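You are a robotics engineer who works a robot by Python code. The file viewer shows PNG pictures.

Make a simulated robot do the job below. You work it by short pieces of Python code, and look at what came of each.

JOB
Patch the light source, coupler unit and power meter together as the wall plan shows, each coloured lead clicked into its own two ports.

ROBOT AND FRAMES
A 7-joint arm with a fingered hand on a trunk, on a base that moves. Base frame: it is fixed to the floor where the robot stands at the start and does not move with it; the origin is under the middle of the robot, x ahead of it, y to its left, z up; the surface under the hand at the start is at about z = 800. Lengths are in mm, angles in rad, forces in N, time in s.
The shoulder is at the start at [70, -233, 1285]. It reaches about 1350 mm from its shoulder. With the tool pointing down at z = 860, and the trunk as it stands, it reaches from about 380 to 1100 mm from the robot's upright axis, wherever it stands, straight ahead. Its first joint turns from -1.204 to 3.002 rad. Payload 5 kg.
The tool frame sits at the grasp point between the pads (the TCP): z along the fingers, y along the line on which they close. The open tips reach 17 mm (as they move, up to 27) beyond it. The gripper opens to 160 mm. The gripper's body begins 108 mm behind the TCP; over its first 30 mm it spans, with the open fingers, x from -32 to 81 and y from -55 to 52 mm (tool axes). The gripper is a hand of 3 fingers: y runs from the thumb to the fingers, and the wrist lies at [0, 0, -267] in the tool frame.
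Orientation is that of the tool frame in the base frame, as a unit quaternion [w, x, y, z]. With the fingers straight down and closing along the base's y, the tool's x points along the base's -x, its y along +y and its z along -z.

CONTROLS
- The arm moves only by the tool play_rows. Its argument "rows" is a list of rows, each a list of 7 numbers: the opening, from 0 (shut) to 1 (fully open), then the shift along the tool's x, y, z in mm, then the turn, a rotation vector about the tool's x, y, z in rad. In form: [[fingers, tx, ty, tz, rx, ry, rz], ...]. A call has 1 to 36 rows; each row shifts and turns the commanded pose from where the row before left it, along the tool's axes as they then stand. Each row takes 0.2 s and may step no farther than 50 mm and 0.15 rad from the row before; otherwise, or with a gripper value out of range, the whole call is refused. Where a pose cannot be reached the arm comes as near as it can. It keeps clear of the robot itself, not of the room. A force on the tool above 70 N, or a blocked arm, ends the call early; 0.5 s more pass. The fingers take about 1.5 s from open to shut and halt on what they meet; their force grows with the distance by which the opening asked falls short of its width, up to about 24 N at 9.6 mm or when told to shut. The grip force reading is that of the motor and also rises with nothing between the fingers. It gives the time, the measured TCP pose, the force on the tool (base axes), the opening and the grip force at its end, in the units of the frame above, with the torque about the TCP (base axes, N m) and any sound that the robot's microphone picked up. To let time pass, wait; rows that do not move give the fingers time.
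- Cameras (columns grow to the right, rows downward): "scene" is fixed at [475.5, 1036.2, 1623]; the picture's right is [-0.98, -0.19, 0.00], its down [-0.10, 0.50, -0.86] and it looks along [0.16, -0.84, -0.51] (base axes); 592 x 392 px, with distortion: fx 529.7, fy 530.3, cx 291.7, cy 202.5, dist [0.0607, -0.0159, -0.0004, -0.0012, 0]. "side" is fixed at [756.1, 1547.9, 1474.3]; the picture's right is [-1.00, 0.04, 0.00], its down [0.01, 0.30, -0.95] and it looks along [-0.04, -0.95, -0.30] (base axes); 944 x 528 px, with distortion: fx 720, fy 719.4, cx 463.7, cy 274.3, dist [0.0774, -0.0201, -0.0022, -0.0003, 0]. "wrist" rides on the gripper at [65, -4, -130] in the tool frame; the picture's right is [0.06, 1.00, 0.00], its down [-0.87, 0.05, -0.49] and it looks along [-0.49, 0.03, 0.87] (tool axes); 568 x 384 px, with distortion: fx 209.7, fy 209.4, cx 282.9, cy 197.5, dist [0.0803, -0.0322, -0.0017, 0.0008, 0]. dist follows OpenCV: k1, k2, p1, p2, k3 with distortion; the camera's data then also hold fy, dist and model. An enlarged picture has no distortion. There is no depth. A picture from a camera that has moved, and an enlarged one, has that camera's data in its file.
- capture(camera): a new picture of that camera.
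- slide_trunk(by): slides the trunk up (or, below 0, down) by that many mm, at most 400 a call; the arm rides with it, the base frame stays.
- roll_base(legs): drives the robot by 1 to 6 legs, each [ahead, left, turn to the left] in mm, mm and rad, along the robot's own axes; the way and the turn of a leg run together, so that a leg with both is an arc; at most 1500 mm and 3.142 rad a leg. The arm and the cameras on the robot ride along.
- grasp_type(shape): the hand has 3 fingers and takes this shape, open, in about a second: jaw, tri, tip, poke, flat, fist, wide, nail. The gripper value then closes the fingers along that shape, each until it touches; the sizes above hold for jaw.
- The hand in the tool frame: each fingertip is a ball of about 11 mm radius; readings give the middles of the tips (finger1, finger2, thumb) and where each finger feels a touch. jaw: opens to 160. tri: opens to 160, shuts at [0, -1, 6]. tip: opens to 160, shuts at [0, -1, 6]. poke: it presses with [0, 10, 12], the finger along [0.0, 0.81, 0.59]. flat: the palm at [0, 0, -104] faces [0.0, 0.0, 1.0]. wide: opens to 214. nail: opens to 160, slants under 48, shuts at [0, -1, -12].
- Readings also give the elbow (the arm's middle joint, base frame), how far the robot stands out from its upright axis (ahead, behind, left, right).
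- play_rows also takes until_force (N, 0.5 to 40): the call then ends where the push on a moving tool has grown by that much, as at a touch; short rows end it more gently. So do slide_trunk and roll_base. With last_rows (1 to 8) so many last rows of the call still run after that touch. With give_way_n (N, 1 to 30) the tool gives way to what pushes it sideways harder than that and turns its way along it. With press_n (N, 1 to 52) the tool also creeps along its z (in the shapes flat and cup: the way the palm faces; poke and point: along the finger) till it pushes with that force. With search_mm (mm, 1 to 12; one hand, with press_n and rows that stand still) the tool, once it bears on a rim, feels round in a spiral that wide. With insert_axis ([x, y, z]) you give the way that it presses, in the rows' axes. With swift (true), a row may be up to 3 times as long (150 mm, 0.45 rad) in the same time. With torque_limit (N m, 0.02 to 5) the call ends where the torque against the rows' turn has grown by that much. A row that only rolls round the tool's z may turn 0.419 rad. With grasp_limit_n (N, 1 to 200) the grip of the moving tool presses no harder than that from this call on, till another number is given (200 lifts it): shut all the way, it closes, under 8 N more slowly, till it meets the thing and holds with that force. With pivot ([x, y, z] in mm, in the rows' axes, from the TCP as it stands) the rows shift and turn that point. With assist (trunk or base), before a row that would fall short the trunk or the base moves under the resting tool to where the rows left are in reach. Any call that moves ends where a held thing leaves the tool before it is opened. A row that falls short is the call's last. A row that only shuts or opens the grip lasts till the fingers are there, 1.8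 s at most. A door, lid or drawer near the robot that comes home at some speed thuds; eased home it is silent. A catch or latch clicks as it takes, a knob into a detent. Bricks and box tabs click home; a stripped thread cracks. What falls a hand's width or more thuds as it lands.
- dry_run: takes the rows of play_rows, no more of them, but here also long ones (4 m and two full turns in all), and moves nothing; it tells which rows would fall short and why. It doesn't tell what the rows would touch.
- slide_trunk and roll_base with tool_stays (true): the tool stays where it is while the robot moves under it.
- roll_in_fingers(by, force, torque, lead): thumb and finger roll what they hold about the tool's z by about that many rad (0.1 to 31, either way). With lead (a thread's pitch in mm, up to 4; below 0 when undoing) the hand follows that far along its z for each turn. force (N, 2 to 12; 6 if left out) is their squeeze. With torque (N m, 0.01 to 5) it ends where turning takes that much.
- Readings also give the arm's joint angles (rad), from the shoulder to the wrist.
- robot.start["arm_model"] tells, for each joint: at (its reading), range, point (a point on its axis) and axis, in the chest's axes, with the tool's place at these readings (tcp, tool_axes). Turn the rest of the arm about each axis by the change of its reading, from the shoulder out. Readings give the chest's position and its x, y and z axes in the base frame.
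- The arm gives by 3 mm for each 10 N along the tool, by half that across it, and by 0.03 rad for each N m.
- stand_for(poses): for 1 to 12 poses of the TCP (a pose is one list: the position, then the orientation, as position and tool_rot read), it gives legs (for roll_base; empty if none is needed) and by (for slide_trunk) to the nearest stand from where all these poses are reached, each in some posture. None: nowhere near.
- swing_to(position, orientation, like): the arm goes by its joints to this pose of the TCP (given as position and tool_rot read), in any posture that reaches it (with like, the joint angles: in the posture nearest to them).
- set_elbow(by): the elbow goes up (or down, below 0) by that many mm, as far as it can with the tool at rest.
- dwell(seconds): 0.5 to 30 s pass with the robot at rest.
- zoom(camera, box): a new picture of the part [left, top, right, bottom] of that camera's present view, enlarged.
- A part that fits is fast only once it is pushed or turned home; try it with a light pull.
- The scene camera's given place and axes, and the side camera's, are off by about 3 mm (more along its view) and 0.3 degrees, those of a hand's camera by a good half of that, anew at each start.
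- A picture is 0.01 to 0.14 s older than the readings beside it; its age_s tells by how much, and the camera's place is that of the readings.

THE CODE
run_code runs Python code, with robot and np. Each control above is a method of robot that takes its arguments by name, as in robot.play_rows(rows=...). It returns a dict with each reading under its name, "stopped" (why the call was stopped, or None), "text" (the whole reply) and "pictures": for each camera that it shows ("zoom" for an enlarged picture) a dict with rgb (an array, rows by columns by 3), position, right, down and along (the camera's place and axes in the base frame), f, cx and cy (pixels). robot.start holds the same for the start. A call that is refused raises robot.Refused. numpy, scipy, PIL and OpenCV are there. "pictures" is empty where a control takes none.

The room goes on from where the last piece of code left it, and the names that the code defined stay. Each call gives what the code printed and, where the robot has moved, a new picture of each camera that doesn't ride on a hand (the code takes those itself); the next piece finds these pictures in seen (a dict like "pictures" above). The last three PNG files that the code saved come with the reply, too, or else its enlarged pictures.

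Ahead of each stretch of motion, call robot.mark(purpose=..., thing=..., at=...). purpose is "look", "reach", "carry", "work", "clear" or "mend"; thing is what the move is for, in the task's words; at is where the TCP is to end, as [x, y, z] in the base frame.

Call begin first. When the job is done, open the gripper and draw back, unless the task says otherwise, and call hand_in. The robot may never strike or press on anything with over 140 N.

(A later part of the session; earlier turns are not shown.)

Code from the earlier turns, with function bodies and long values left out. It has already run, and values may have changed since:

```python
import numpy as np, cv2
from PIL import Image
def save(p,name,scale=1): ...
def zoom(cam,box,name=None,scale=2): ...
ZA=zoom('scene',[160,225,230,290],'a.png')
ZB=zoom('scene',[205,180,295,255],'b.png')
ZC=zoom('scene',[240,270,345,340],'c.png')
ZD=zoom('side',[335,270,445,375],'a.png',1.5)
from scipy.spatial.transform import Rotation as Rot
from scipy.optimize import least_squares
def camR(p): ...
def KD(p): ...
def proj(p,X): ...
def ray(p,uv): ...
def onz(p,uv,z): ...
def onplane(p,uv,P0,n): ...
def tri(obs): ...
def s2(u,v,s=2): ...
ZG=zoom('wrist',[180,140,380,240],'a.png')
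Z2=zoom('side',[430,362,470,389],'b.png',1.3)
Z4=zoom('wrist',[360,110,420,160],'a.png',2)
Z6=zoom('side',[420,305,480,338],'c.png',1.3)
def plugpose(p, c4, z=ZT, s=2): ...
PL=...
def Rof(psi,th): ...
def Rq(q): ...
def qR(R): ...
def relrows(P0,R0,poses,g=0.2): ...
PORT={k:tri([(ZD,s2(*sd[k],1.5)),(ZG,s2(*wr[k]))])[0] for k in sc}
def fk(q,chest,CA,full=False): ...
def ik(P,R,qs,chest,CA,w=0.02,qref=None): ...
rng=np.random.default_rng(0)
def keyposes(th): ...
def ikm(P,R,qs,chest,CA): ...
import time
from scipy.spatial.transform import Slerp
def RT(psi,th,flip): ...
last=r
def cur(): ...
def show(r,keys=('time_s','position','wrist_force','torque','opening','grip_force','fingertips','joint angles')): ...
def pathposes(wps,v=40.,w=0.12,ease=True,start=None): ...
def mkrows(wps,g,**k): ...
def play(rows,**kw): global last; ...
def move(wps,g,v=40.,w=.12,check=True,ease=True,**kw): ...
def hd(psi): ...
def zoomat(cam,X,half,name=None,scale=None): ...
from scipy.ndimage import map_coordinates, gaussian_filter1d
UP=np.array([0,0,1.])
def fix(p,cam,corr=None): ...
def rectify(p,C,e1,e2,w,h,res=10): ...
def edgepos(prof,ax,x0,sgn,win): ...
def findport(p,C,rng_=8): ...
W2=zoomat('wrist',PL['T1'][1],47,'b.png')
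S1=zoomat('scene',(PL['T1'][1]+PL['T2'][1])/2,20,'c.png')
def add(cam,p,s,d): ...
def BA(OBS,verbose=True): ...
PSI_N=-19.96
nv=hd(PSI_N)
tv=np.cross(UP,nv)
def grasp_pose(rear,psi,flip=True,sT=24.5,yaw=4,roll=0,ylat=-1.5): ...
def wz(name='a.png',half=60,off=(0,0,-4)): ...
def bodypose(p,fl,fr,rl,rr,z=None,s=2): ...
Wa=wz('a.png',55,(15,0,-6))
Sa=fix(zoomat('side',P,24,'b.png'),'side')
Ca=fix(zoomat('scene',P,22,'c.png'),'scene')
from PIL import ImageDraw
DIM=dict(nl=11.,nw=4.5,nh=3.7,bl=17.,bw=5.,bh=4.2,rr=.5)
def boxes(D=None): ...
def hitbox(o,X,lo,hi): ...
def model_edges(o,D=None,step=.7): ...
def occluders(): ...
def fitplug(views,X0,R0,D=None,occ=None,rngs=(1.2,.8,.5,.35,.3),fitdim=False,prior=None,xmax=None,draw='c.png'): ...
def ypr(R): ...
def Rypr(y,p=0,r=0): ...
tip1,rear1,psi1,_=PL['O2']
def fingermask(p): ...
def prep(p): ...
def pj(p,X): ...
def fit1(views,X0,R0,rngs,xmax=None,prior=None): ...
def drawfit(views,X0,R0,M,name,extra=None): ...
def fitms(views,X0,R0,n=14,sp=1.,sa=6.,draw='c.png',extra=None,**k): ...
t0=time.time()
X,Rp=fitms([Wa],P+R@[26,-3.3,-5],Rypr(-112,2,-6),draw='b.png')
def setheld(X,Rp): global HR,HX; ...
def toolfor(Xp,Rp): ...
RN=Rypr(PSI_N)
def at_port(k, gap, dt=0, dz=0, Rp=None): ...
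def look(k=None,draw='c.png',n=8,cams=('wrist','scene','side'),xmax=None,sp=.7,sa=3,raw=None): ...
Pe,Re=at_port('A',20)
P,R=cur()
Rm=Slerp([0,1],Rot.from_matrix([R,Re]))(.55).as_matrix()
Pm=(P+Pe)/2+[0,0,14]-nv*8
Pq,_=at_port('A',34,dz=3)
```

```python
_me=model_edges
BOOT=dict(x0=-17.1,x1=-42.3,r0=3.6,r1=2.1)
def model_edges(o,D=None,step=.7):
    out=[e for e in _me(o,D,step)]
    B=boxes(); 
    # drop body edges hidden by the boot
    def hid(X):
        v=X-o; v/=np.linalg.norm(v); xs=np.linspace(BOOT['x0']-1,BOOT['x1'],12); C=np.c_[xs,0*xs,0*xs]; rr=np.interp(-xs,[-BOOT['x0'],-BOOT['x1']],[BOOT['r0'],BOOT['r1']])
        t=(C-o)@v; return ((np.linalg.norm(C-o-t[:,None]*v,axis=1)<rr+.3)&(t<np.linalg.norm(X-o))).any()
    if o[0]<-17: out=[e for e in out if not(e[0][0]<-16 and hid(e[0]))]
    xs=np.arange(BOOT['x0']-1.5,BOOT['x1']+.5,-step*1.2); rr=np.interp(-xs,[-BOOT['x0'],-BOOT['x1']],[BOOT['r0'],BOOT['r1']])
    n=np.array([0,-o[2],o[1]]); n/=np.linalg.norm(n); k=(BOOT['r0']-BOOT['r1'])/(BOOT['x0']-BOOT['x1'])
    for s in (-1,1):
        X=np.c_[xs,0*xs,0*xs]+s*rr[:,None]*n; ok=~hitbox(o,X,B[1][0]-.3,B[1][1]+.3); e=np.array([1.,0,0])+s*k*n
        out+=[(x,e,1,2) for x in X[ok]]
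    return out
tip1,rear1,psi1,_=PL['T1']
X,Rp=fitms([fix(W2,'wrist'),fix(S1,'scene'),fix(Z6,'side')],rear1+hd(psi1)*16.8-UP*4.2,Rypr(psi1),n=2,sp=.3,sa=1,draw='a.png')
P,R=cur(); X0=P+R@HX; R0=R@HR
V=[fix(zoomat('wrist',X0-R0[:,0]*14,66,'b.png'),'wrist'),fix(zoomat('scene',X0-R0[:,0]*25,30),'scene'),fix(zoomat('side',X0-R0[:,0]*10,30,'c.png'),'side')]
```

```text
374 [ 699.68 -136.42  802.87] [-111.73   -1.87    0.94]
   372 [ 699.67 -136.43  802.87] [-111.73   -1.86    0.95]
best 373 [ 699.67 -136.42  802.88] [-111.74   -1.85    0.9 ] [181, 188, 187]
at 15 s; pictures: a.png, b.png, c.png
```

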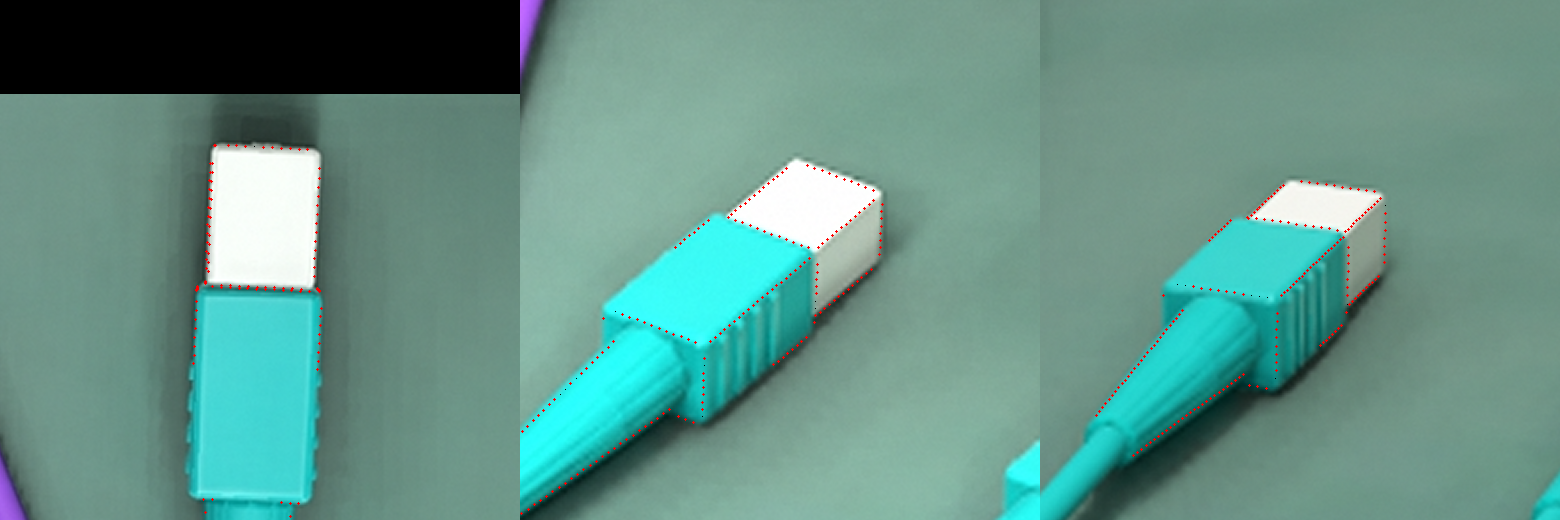

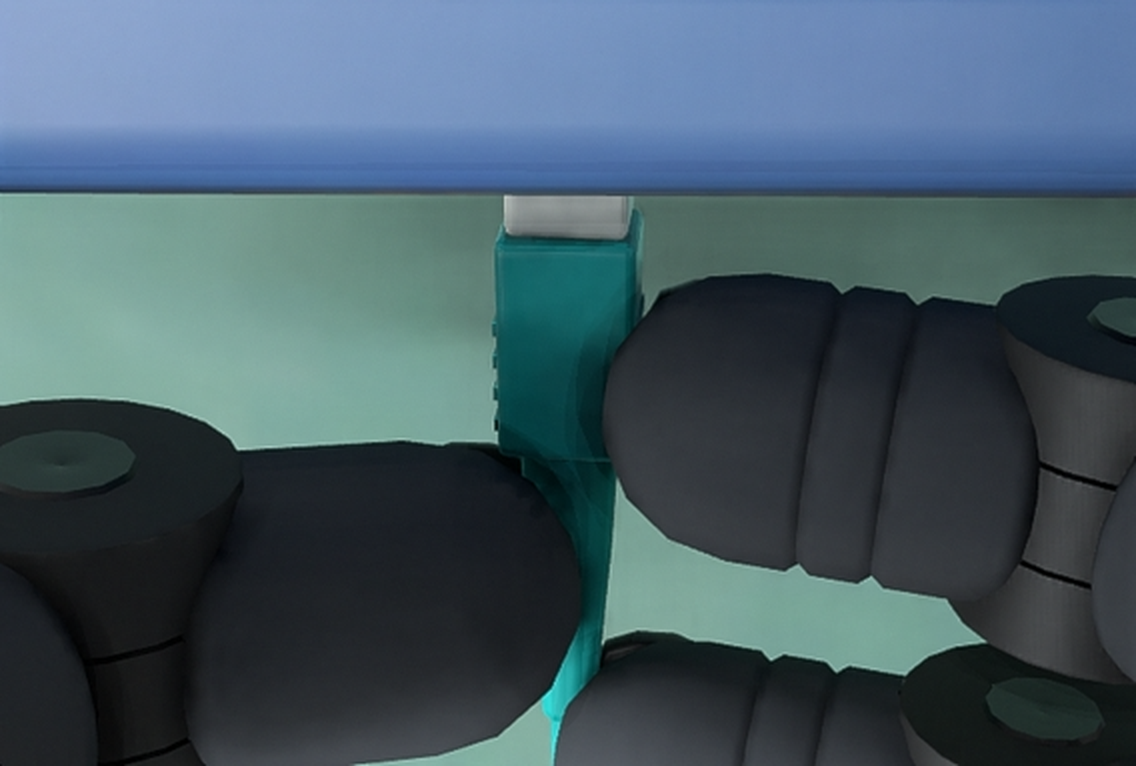

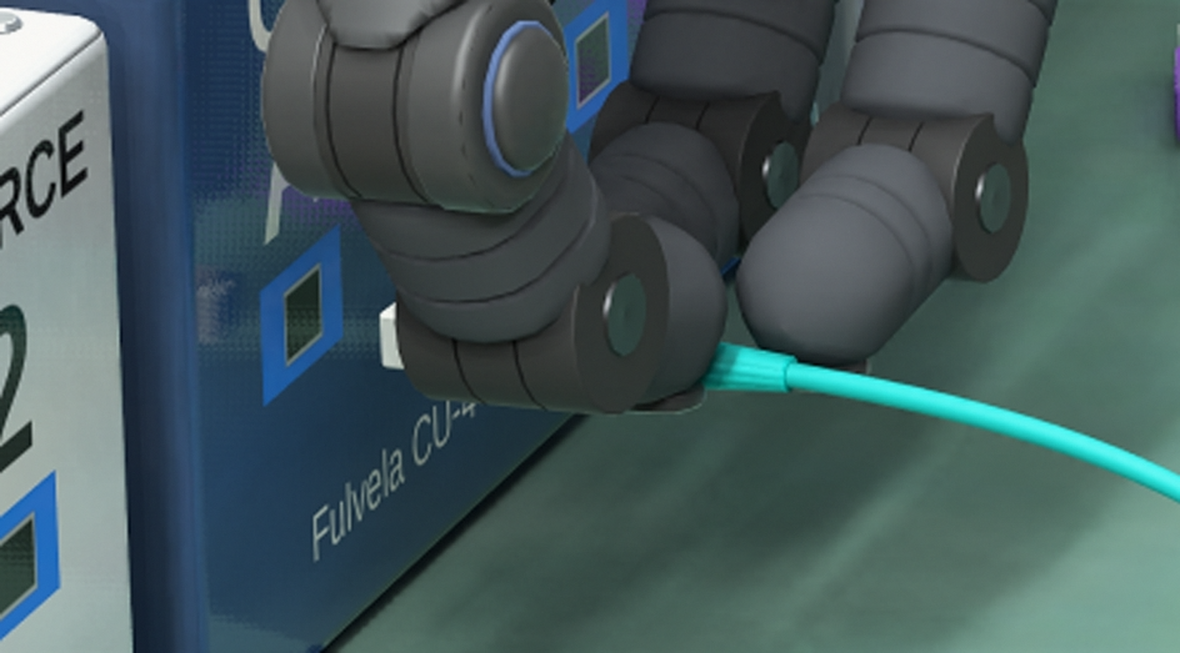

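```python
def portdots(k): return np.array([PORT[k]+tv*a+UP*b for a,b in [(5,4.2),(-5,4.2),(5,-4.2),(-5,-4.2),(12,7.5),(-12,7.5),(12,-7.5),(-12,-7.5)]])
def drawfit(views,X0,R0,M,name,extra=None):
    tiles=[]
    for p,m in zip(views,M):
        c=pj(p,(X0-R0[:,0]*10)[None])[0]; h=36*m[5]; S=600/(2*h)
        im=Image.fromarray(p['rgb']).transform((600,600),Image.AFFINE,(1/S,0,c[0]-h+.5,0,1/S,c[1]-h+.5),Image.BICUBIC); dr=ImageDraw.Draw(im)
        E=model_edges(R0.T@(p['position']-X0))
        for u in (pj(p,X0+np.array([e[0] for e in E])@R0.T)-c+h)*S: dr.point([u[0],u[1]],fill=(0,0,0))
        if len(m[1]):
            for u in (pj(p,X0+m[1]@R0.T)-c+h)*S: dr.rectangle([u[0]-.5,u[1]-.5,u[0]+.5,u[1]+.5],fill=(255,0,0))
        if extra is not None:
            for u in (pj(p,extra)-c+h)*S: dr.rectangle([u[0]-1,u[1]-1,u[0]+1,u[1]+1],fill=(255,255,0))
        tiles.append(np.array(im))
    Image.fromarray(np.hstack(tiles)).save(name)
def ptprior(lst,sig=.15):
    def pr(X,R):
        return np.concatenate([(pj(p,(X+R@np.array(m,float))[None])[0]-uv)/(p['f']/((X-p['position'])@p['along']))/sig for p,m,uv in lst])
    return pr
pr=ptprior([(V[2],(-42.3,0,0),s2(788,374,1.25)),(V[2],(10.7,4.15,3.35),s2(380,314,1.25)),(V[2],(10.7,4.15,-3.35),s2(383,366,1.25)),(V[0],(-17,4.8,3.8),s2(501,456))])
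X,Rp=fitms(V,X0,R0,n=12,sp=.7,sa=3,extra=portdots('A'),prior=pr)
def report(X,Rp,k):
    d=X+Rp[:,0]*DIM['nl']-PORT[k]; print('tip-port n,t,z',np.array([d@nv,d@tv,d[2]]),'angles',ypr(Rp)-[PSI_N,0,0])
report(X,Rp,'A'); P,R=cur(); print(R.T@(X-P))
X2,Rp2=fitms(V,X,Rp,n=6,sp=.5,sa=2,draw=None); report(X2,Rp2,'A')
```

```text
93 [856.82 -24.23 845.77] [-21.59  -1.33   2.48]
   93 [856.82 -24.22 845.76] [-21.58  -1.35   2.51]
   92 [856.82 -24.23 845.77] [-21.59  -1.36   2.51]
best 92 [856.82 -24.23 845.77] [-21.57  -1.34   2.46] [85, 35, 39]
tip-port n,t,z [-11.95  -0.78  -0.84] angles [-1.61 -1.34  2.46]
[24.98 -3.73 -3.3 ]
   93 [856.83 -24.23 845.77] [-21.58  -1.34   2.53]
   92 [856.83 -24.23 845.77] [-21.55  -1.36   2.46]
   92 [856.82 -24.23 845.77] [-21.57  -1.35   2.55]
best 92 [856.82 -24.23 845.77] [-21.55  -1.36   2.51] [85, 35, 40]
tip-port n,t,z [-11.95  -0.78  -0.84] angles [-1.59 -1.36  2.51]
at 15 s; pictures: c.png
```

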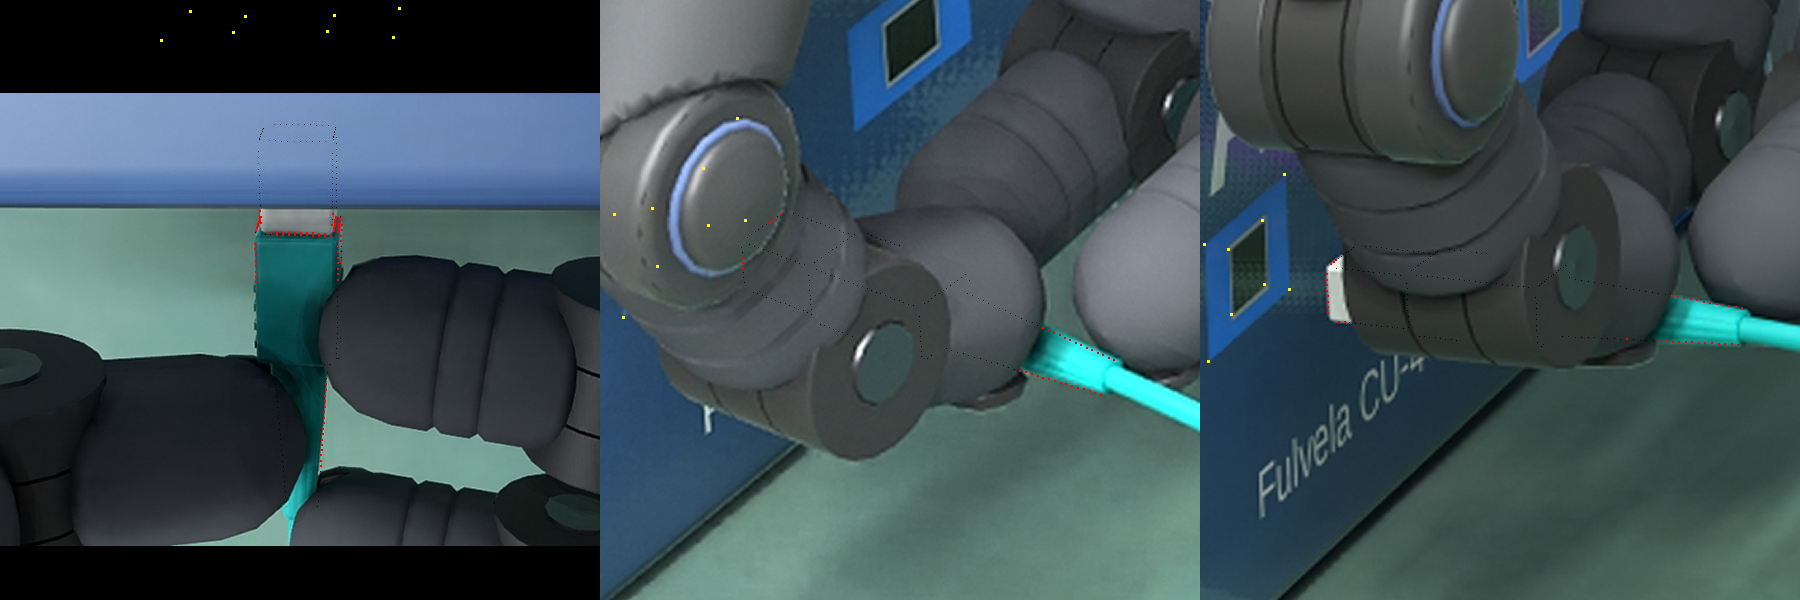

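```python
setheld(X,Rp)
SCR={}
for k,obs in {'cFL':[(ZG,'wrist',(792,562),2),(ZD,'side',(565,280),1.5),(ZB,'scene',(146,457),2)],
              'cFR':[(ZG,'wrist',(344,396),2),(ZD,'side',(795,97),1.5),(ZB,'scene',(595,125),2)],
              'lFR':[(ZG,'wrist',(863,587),2),(ZD,'side',(519,316),1.5),(ZA,'scene',(635,62),2)],
              'lFL':[(ZG,'wrist',(1063,662),2),(ZD,'side',(376,430),1.5),(ZA,'scene',(309,302),2)],
              'pFL':[(ZG,'wrist',(257,363),2),(ZD,'side',(831,69),1.5),(ZB,'scene',(667,73),2)]}.items():
    SCR[k],e=tri([(fix(p,c),s2(*uv,s)) for p,c,uv,s in obs]); d=SCR[k]-PORT['A']; print(k,SCR[k],e,'n,t',round(d@nv,2),round(d@tv,2))
w=robot.capture(camera='wrist')['pictures']['wrist']; save(w,'a.png',2); print(proj(fix(w,'wrist'),list(SCR.values()))*2)
Wz=fix(zoomat('wrist',(SCR['cFL']+SCR['lFR'])/2,60,'b.png'),'wrist'); print(proj(Wz,[SCR['cFL'],SCR['lFR']])*2, Wz['f']*2/((SCR['cFL']-Wz['position'])@Wz['along']))
```

```text
cFL [897.23 -11.78 903.91] [0.24 0.28 0.32] n,t 10.95 25.02
cFR [ 833.42 -187.93  904.  ] [0.06 0.19 0.14] n,t 11.1 -162.33
lFR [908.57  18.93 903.54] [0.27 0.19 0.15] n,t 11.12 57.75
lFL [941.64 109.77 903.53] [0.02 0.04 0.06] n,t 11.2 154.42
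pFL [ 822.03 -219.25  903.72] [0.08 0.21 0.27] n,t 11.09 -195.66
[[   335.3     229.06]
 [ -3246.97    875.63]
 [   133.75    226.31]
 [   -56.47    281.64]
 [-20395.57   2494.46]]
[[1029.34  409.56]
 [ 117.56  413.94]] 31.600823296962375
at 15 s; pictures: a.png, b.png
```

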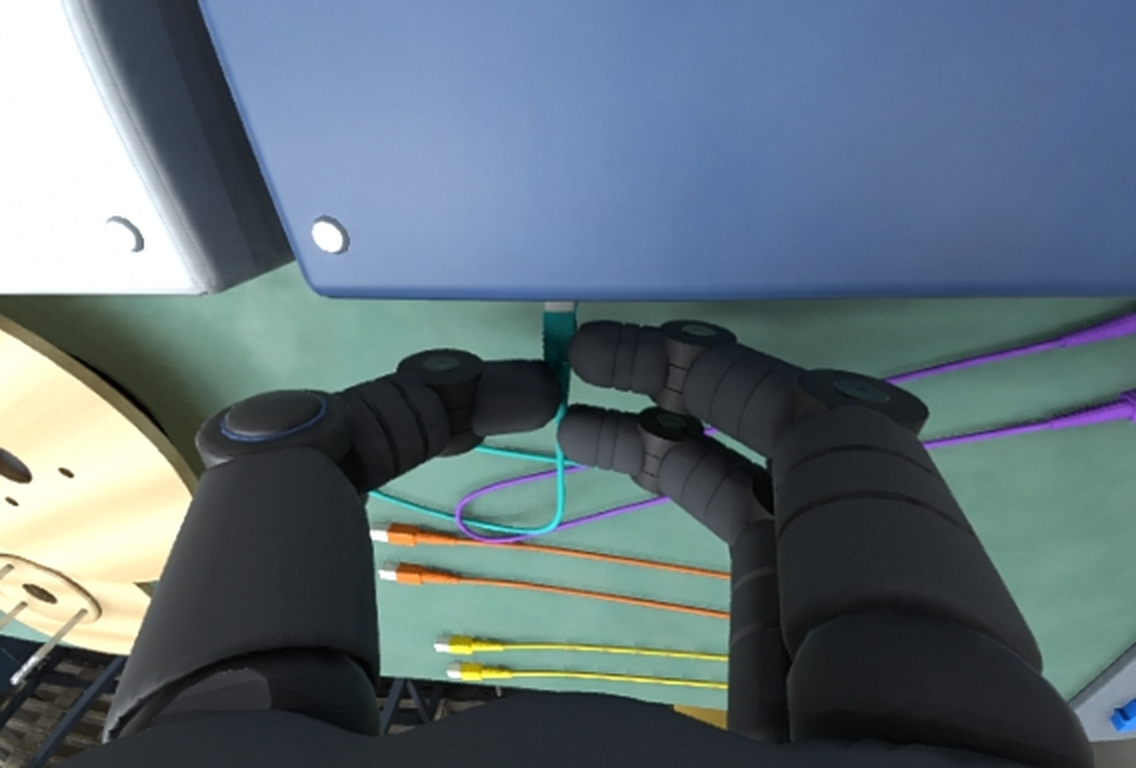

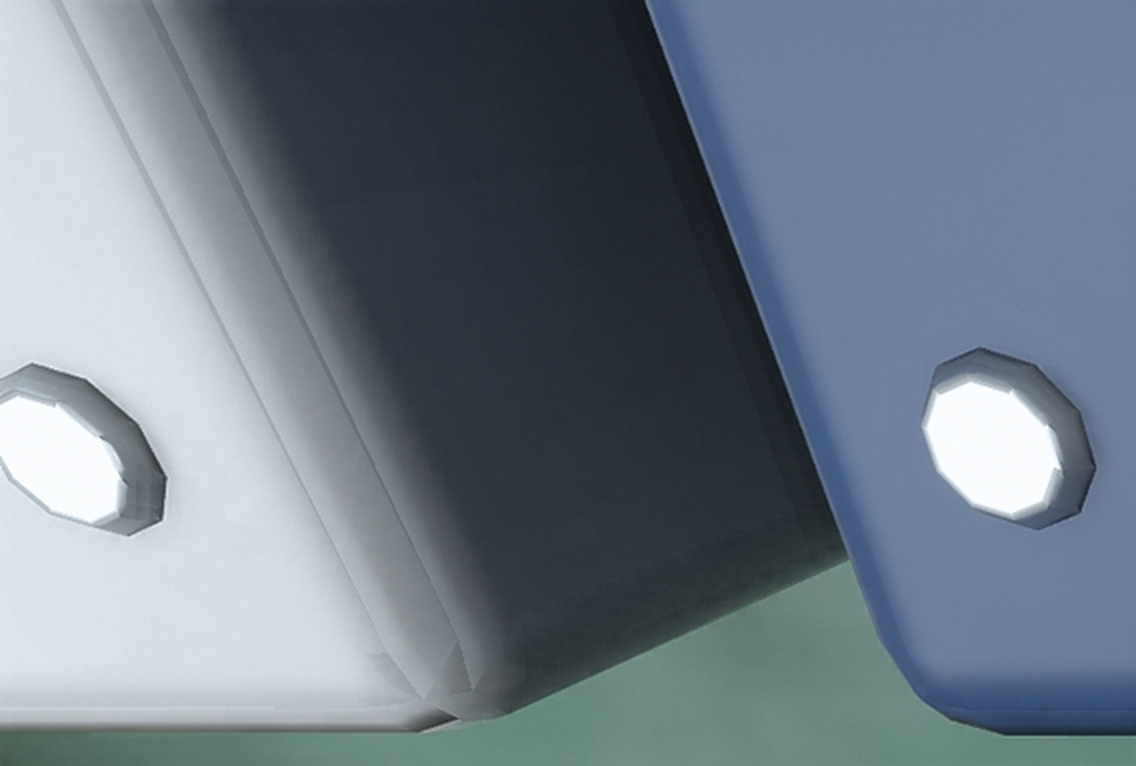

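```python
def look(k=None,draw='c.png',n=6,cams=('wrist','scene','side'),xmax=None,sp=.6,sa=2,raw=None,dX=0):
    global V
    P,R=cur(); X0=P+R@HX+dX; R0=R@HR
    V=[fix(zoomat(c,X0+R0[:,0]*{'wrist':-8,'scene':-12,'side':-10}[c],{'wrist':66,'scene':26,'side':30}[c],(raw or {}).get(c)),c) for c in cams]
    X,Rp=fitms(V,X0,R0,n=n,sp=sp,sa=sa,draw=draw,extra=portdots(k) if k else None,xmax=xmax); setheld(X,Rp)
    print('in hand',HX,ypr(np.diag([1,-1,-1] if HX[0]>0 else [-1,1,-1])@HR))
    if k: report(X,Rp,k)
    return X,Rp
Pe,Re=at_port('A',13.5)
robot.mark(purpose='work',thing='teal lead plug into port A',at=list(map(float,at_port('A',0)[0])))
move([(Pe,Re)],0,v=4,w=.03)
X,Rp=look('A',raw={'side':'b.png','wrist':'a.png'})
```

```text
stopped: None | time_s: 16.8 | position: [842.5, -17.5, 841.5] | wrist_force: [-0.8, -0.9, -0.1] | torque: [0.01, -0.03, -0.02] | opening: 0.0 | grip_force: 13.7 | fingertips: [[15.4, 9.6, -13.2], [-15.1, 7.8, -11.6], [0.3, -12.9, -12.6]] | joint angles: [1.82, 0.26, -2.183, 1.508, -0.977, 0.305, -1.47]
   > touch: [[11.4, 2.3, -6.7], [-13.8, 1.7, -2.7], [4.1, -5.4, -4.5]]
   > joints allow a turn about the tool's z of: [4.538, -1.745]
   err [ 1.2   2.63 -2.38] [0.07 0.18 0.4 ] rows 5
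   53 [866.86 -23.27 846.95] [-12.89   3.73  -7.78]
   44 [866.67 -23.49 844.78] [-13.63   0.09  -8.85]
   41 [866.83 -26.41 844.35] [-20.28   3.25 -36.87]
best 51 [867.14 -23.15 847.06] [-12.14   4.14  -8.51] [10, 37, 34]
in hand [24.6  -4.9  -6.39] [ 11.5    5.99 -12.18]
tip-port n,t,z [-2.74  5.53  1.49] angles [ 7.82  4.14 -8.51]
at 17 s; pictures: scene, side, a.png, b.png, c.png
```

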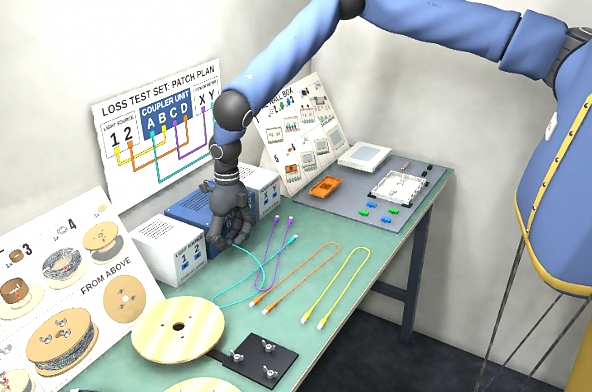

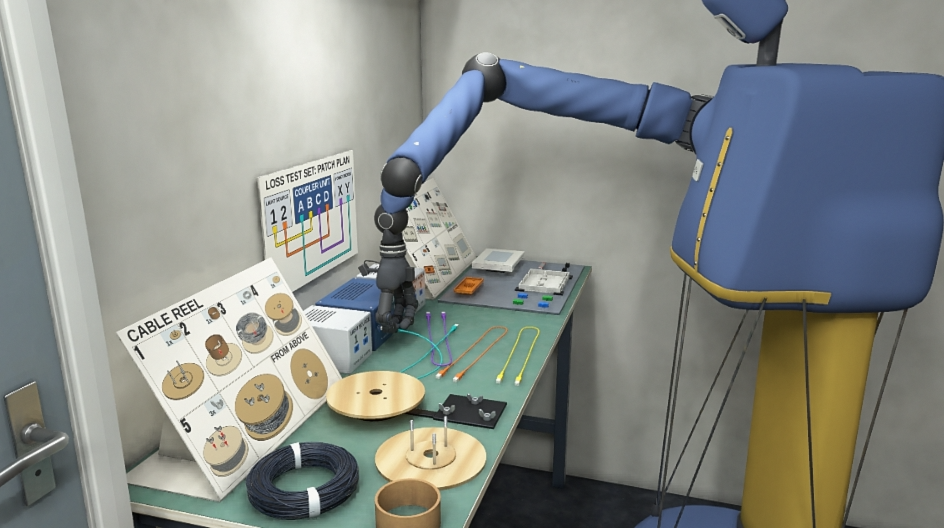

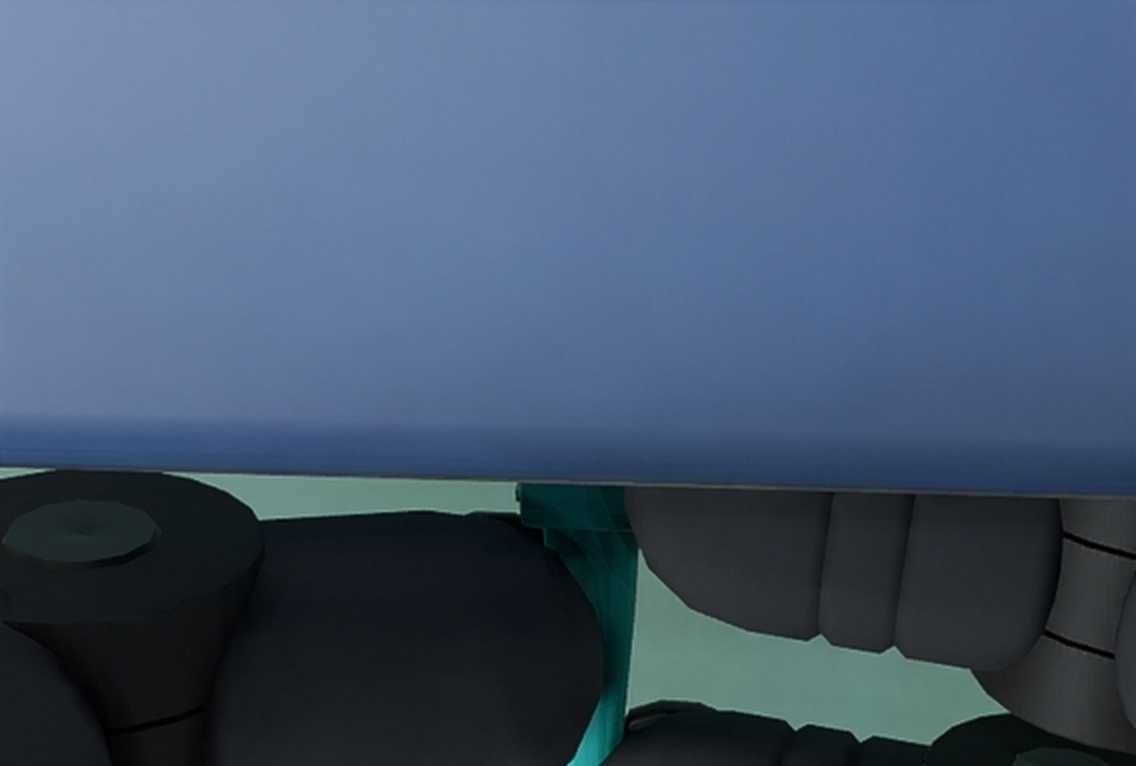

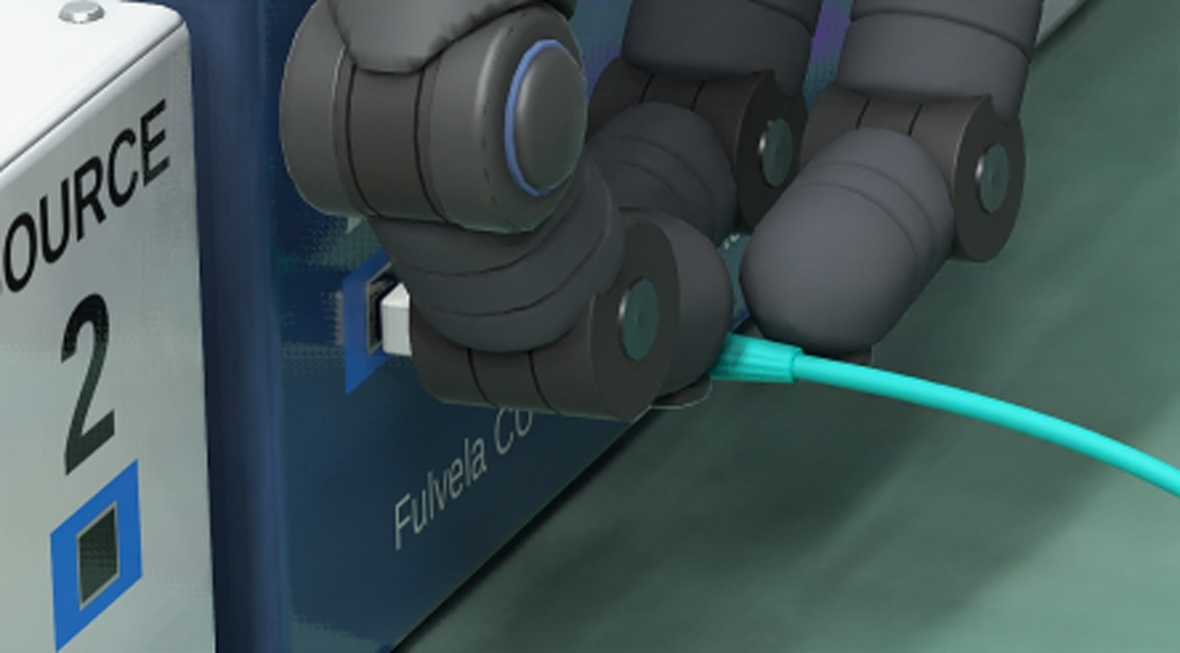

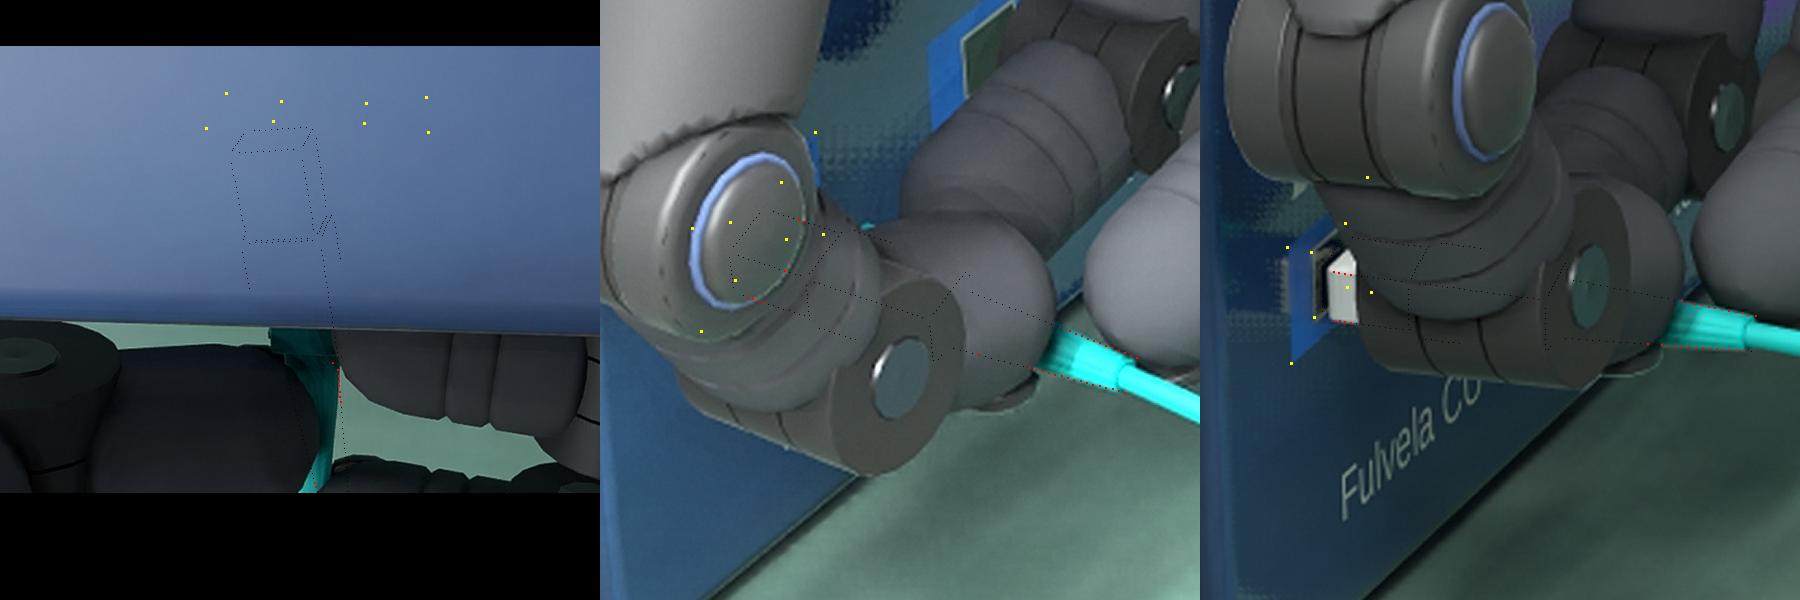

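```python
Pprev=np.array([832.6,-16.6,843.8])
HXo=np.array([24.98,-3.73,-3.3]); HRo=Re.T@RN
HX,HR=HXo.copy(),HRo.copy()
Wz2=fix(zoomat('wrist',(SCR['cFL']+SCR['lFR'])/2,70,'a.png'),'wrist'); print(proj(Wz2,[SCR['cFL'],SCR['lFR']])*2, Wz2['f']*2/((SCR['cFL']-Wz2['position'])@Wz2['along']))
S2=fix(zoomat('side',PORT['A']-nv*25,20,'b.png'),'side'); C2=fix(zoomat('scene',PORT['A']-nv*50,16,'c.png'),'scene')
Xt=PORT['A']-nv*13.5
print(proj(S2,Xt+np.array([(-42.3,0,0),(10.7,4.15,3.35),(10.7,4.15,-3.35)])@RN.T)*1.25, S2['f']*1.25/((Xt-S2['position'])@S2['along']))
print(proj(C2,Xt+np.array([(-42.3,0,0)])@RN.T)*2)
print(last['text'])
```

```text
[[960.49 420.81]
 [162.76 395.82]] 25.765303515039765
[[785.01 379.07]
 [366.8  316.64]
 [368.67 367.8 ]] 8.200022626429295
[[701.18 451.47]]
time_s: 16.8
position: [842.5, -17.5, 841.5]
tool_rot: [-0.032, 0.979, -0.202, -0.016]
wrist_force: [-0.8, -0.9, -0.1]
torque: [0.01, -0.03, -0.02]
opening: 0.0
grip_force: 13.7
shape: nail
fingertips: [[15.4, 9.6, -13.2], [-15.1, 7.8, -11.6], [0.3, -12.9, -12.6]]
touch: [[11.4, 2.3, -6.7], [-13.8, 1.7, -2.7], [4.1, -5.4, -4.5]]
joint angles: [1.82, 0.26, -2.183, 1.508, -0.977, 0.305, -1.47]
elbow: [607.1, -348.0, 1400.3]
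joints allow a turn about the tool's z of: [4.538, -1.745]
trunk travel left (down, up): [-674.0, 266.0]
robot x, y, heading: [5.0, -3.0, -0.002]
stands out: [933.0, 280.0, 280.0, 448.0]
chest position: [7.6, -2.8, 1284.8]
chest axes: [[1.0, 0.0, -0.0055], [0.0, 1.0, 0.0024], [0.0055, -0.0024, 1.0]]
at 17 s; pictures: a.png, b.png, c.png
```

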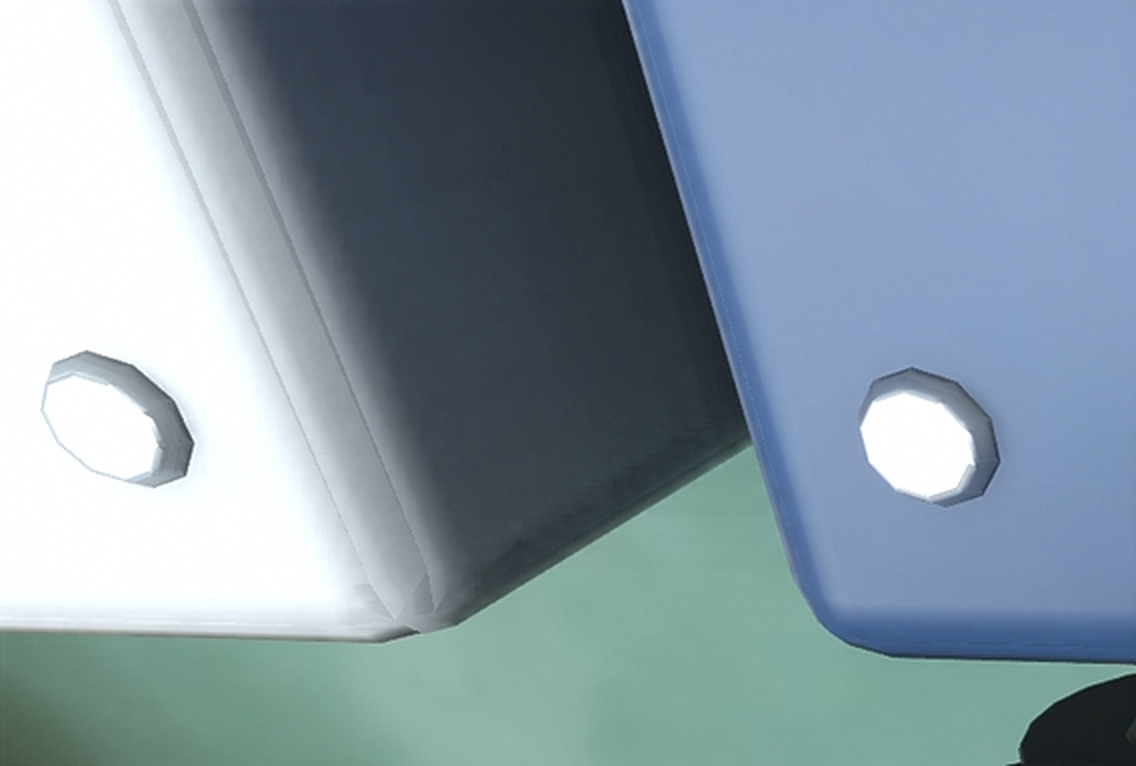

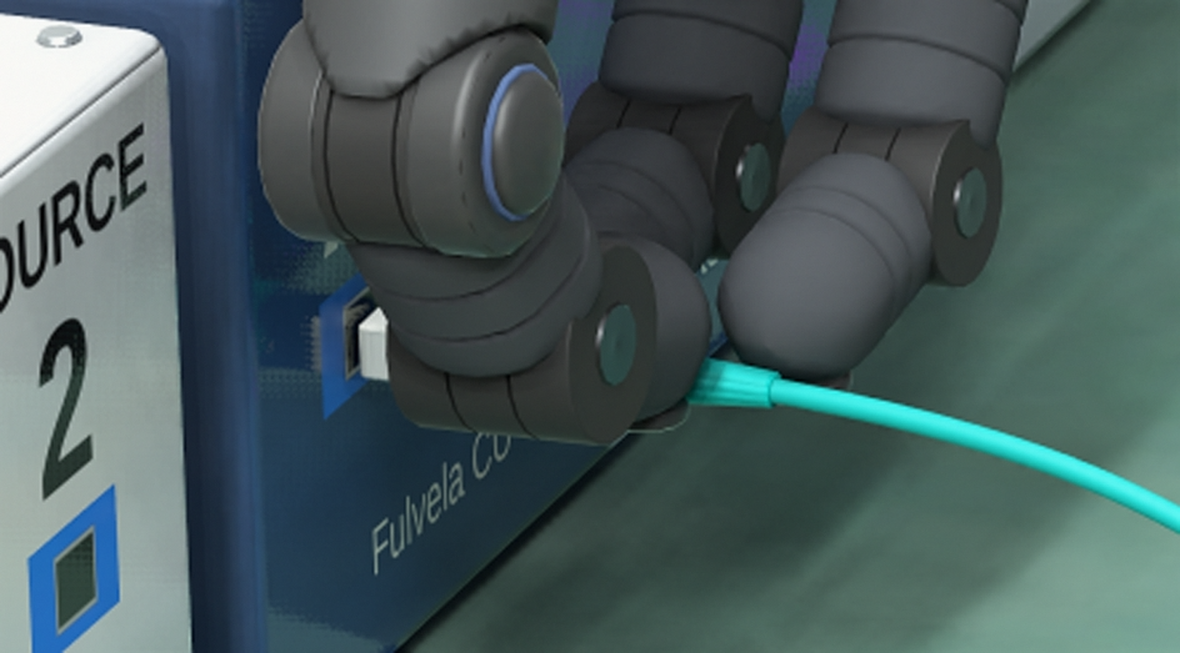

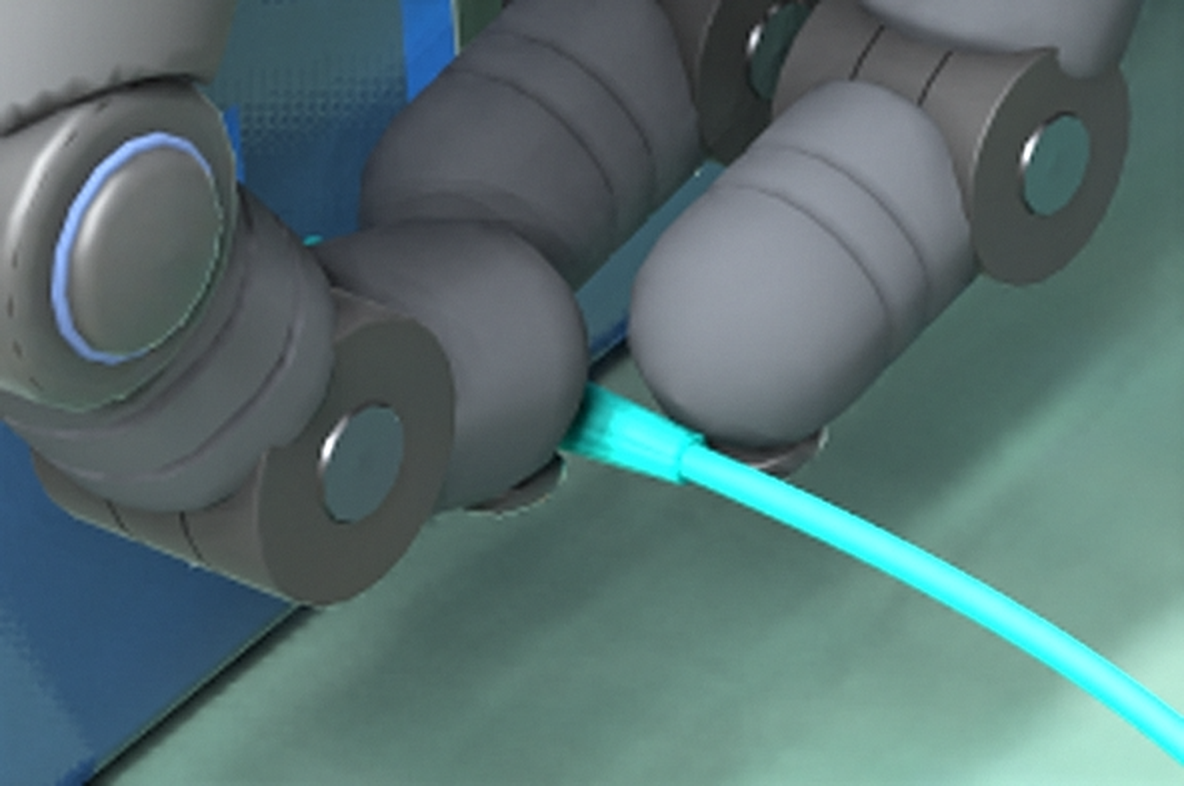

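```python
def camdelta(lst,sp=1.5,sr=.004):
    # lst: (picture, X, uv); returns function that corrects wrist pictures of this pose
    P,R=cur()
    def ap(p,x):
        dR=Rot.from_rotvec(x[3:]).as_matrix(); q={k:v for k,v in p.items()}
        q['position']=P+dR@(p['position']-P)+x[:3]
        for k in ('right','down','along'): q[k]=dR@p[k]
        return q
    def f(x):
        r_=[(pj(ap(p,x),np.array([X]))[0]-uv)/(p['f']/((X-p['position'])@p['along']))/.25 for p,X,uv in lst]
        return np.concatenate(r_+[x[:3]/sp,x[3:]/sr])
    s=least_squares(f,np.zeros(6),x_scale=[1,1,1,.003,.003,.003]); x=s.x
    print('tool is off its reading by n,t,z',np.array([x[:3]@nv,x[:3]@tv,x[2]]),np.degrees(x[3:]),'res',s.fun[:-6]*.25)
    return lambda p: ap(p,x)
cf=camdelta([(Wz2,SCR['cFL'],s2(924,440)),(Wz2,SCR['lFR'],s2(110,421))])
P,R=cur()
Vc=[cf(V[0]),V[1],V[2],]
pp=ptprior([(S2,(-42.3,0,0),s2(773,389,1.25)),(S2,(10.7,4.15,3.35),s2(361,326,1.25)),(S2,(10.7,4.15,-3.35),s2(362,376,1.25)),(C2,(-42.3,0,0),s2(692,458)),(Vc[0],(-17,4.8,3.8),s2(521,527))],.1)
def rprior(Rref,sig=1.5):
    return lambda X,R_: np.degrees(Rot.from_matrix(Rref.T@R_).as_rotvec())/sig
rp=rprior(R@HR,1.)
pr=lambda X,R_: np.r_[pp(X,R_),rp(X,R_)]
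s=least_squares(lambda x: pr(Xt+x[:3],R@HR@Rot.from_rotvec(x[3:]).as_matrix()),np.zeros(6)); X0=Xt+s.x[:3];R0=R@HR@Rot.from_rotvec(s.x[3:]).as_matrix(); report(X0,R0,'A'); print(s.fun)
_,X,Rp,M=fit1(Vc,X0,R0,(.5,.3,.3),prior=pr); report(X,Rp,'A'); drawfit(Vc,X,Rp,M,'c.png',portdots('A'))
```

```text
tool is off its reading by n,t,z [ 0.24 -0.8  -1.64] [-0.03  0.05 -0.07] res [-0.04  0.1   0.07 -0.13]
tip-port n,t,z [-1.38 -0.53 -1.37] angles [-0.82 -0.18 -2.44]
[ 2.28 -1.32 -3.05  0.29 -0.6   0.59 -3.31  2.32  3.69  3.77 -2.44  0.01 -1.22]
tip-port n,t,z [-1.65  0.46 -0.99] angles [ 0.48  0.37 -2.06]
at 17 s; pictures: c.png
```

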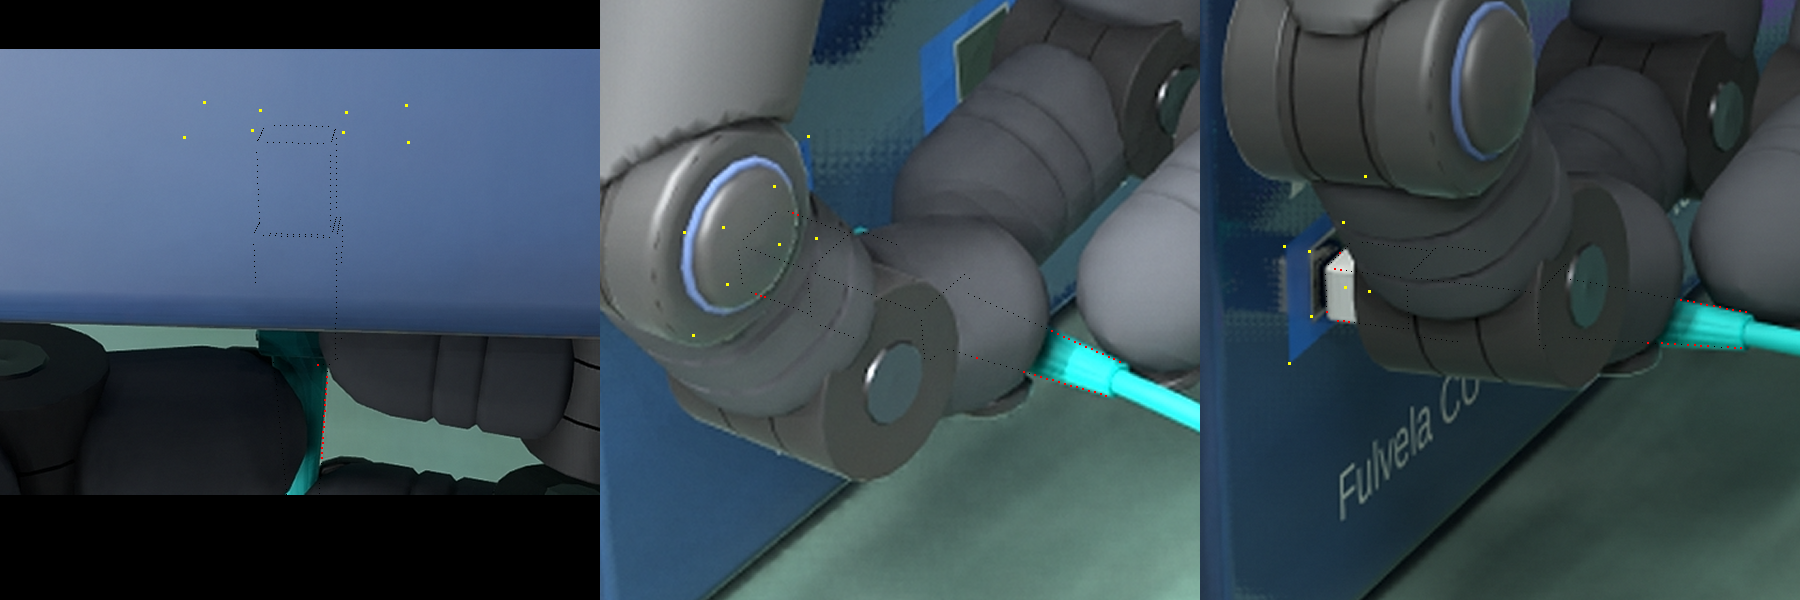

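```python
def wrows(ds,g=0):
    P,R=cur(); return [[float(g),*map(float,R.T@np.array(d,float)),0,0,0] for d in ds]
def ntz(n=0,t=0,z=0): return nv*n+tv*t+UP*z
def fr(r=None):
    r=r or last; F=np.array(r['wrist_force']); d=np.array(r['position'])-PORT[KP]; print('   force n,t,z',np.array([F@nv,F@tv,F[2]]),'tcp-port',np.array([d@nv,d@tv,d[2]]))
KP='A'; fr()
play(wrows([ntz(0,-.4,1.0),ntz(.5),ntz(1),ntz(1.5),ntz(1.5),ntz(1.5),ntz(1.5)]),until_force=4); fr()
S2=fix(zoomat('side',PORT['A']-nv*20,20,'b.png'),'side'); C2=fix(zoomat('scene',PORT['A']-nv*45,16,'c.png'),'scene')
print(proj(S2,PORT['A']+np.array([(-42.3,0,0),(-47.3,0,0),(-52.3,0,0)])@RN.T)*1.25)
```

```text
force n,t,z [-0.44 -1.12 -0.1 ] tcp-port [-38.54   0.96  -4.86]
stopped: stopped in row 5: the force on the tool changed by as much as was asked; the commanded pose now lies on the row's line, as far along as the tool got | time_s: 18.2 | position: [842.8, -20.8, 843.3] | wrist_force: [-0.4, -0.1, 0.0] | torque: [-0.04, 0.02, -0.01] | opening: 0.0 | grip_force: 14.0 | fingertips: [[15.4, 9.6, -13.2], [-15.1, 7.8, -11.6], [0.3, -12.9, -12.6]] | joint angles: [1.822, 0.262, -2.183, 1.506, -0.979, 0.305, -1.473]
   > touch: [[12.9, 3.6, -6.2], [-14.1, 0.6, -3.0], [3.5, -5.1, -4.2]]
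   > joints allow a turn about the tool's z of: [4.712, -1.745]
   > stopped in row 5: the force on the tool changed by as much as was asked; the commanded pose now lies on the row's line, as far along as the tool got
   force n,t,z [-0.34 -0.23  0.  ] tcp-port [-37.14  -2.04  -3.06]
[[719.77 371.4 ]
 [758.05 376.04]
 [796.39 380.68]]
at 18 s; pictures: scene, side, b.png, c.png
```

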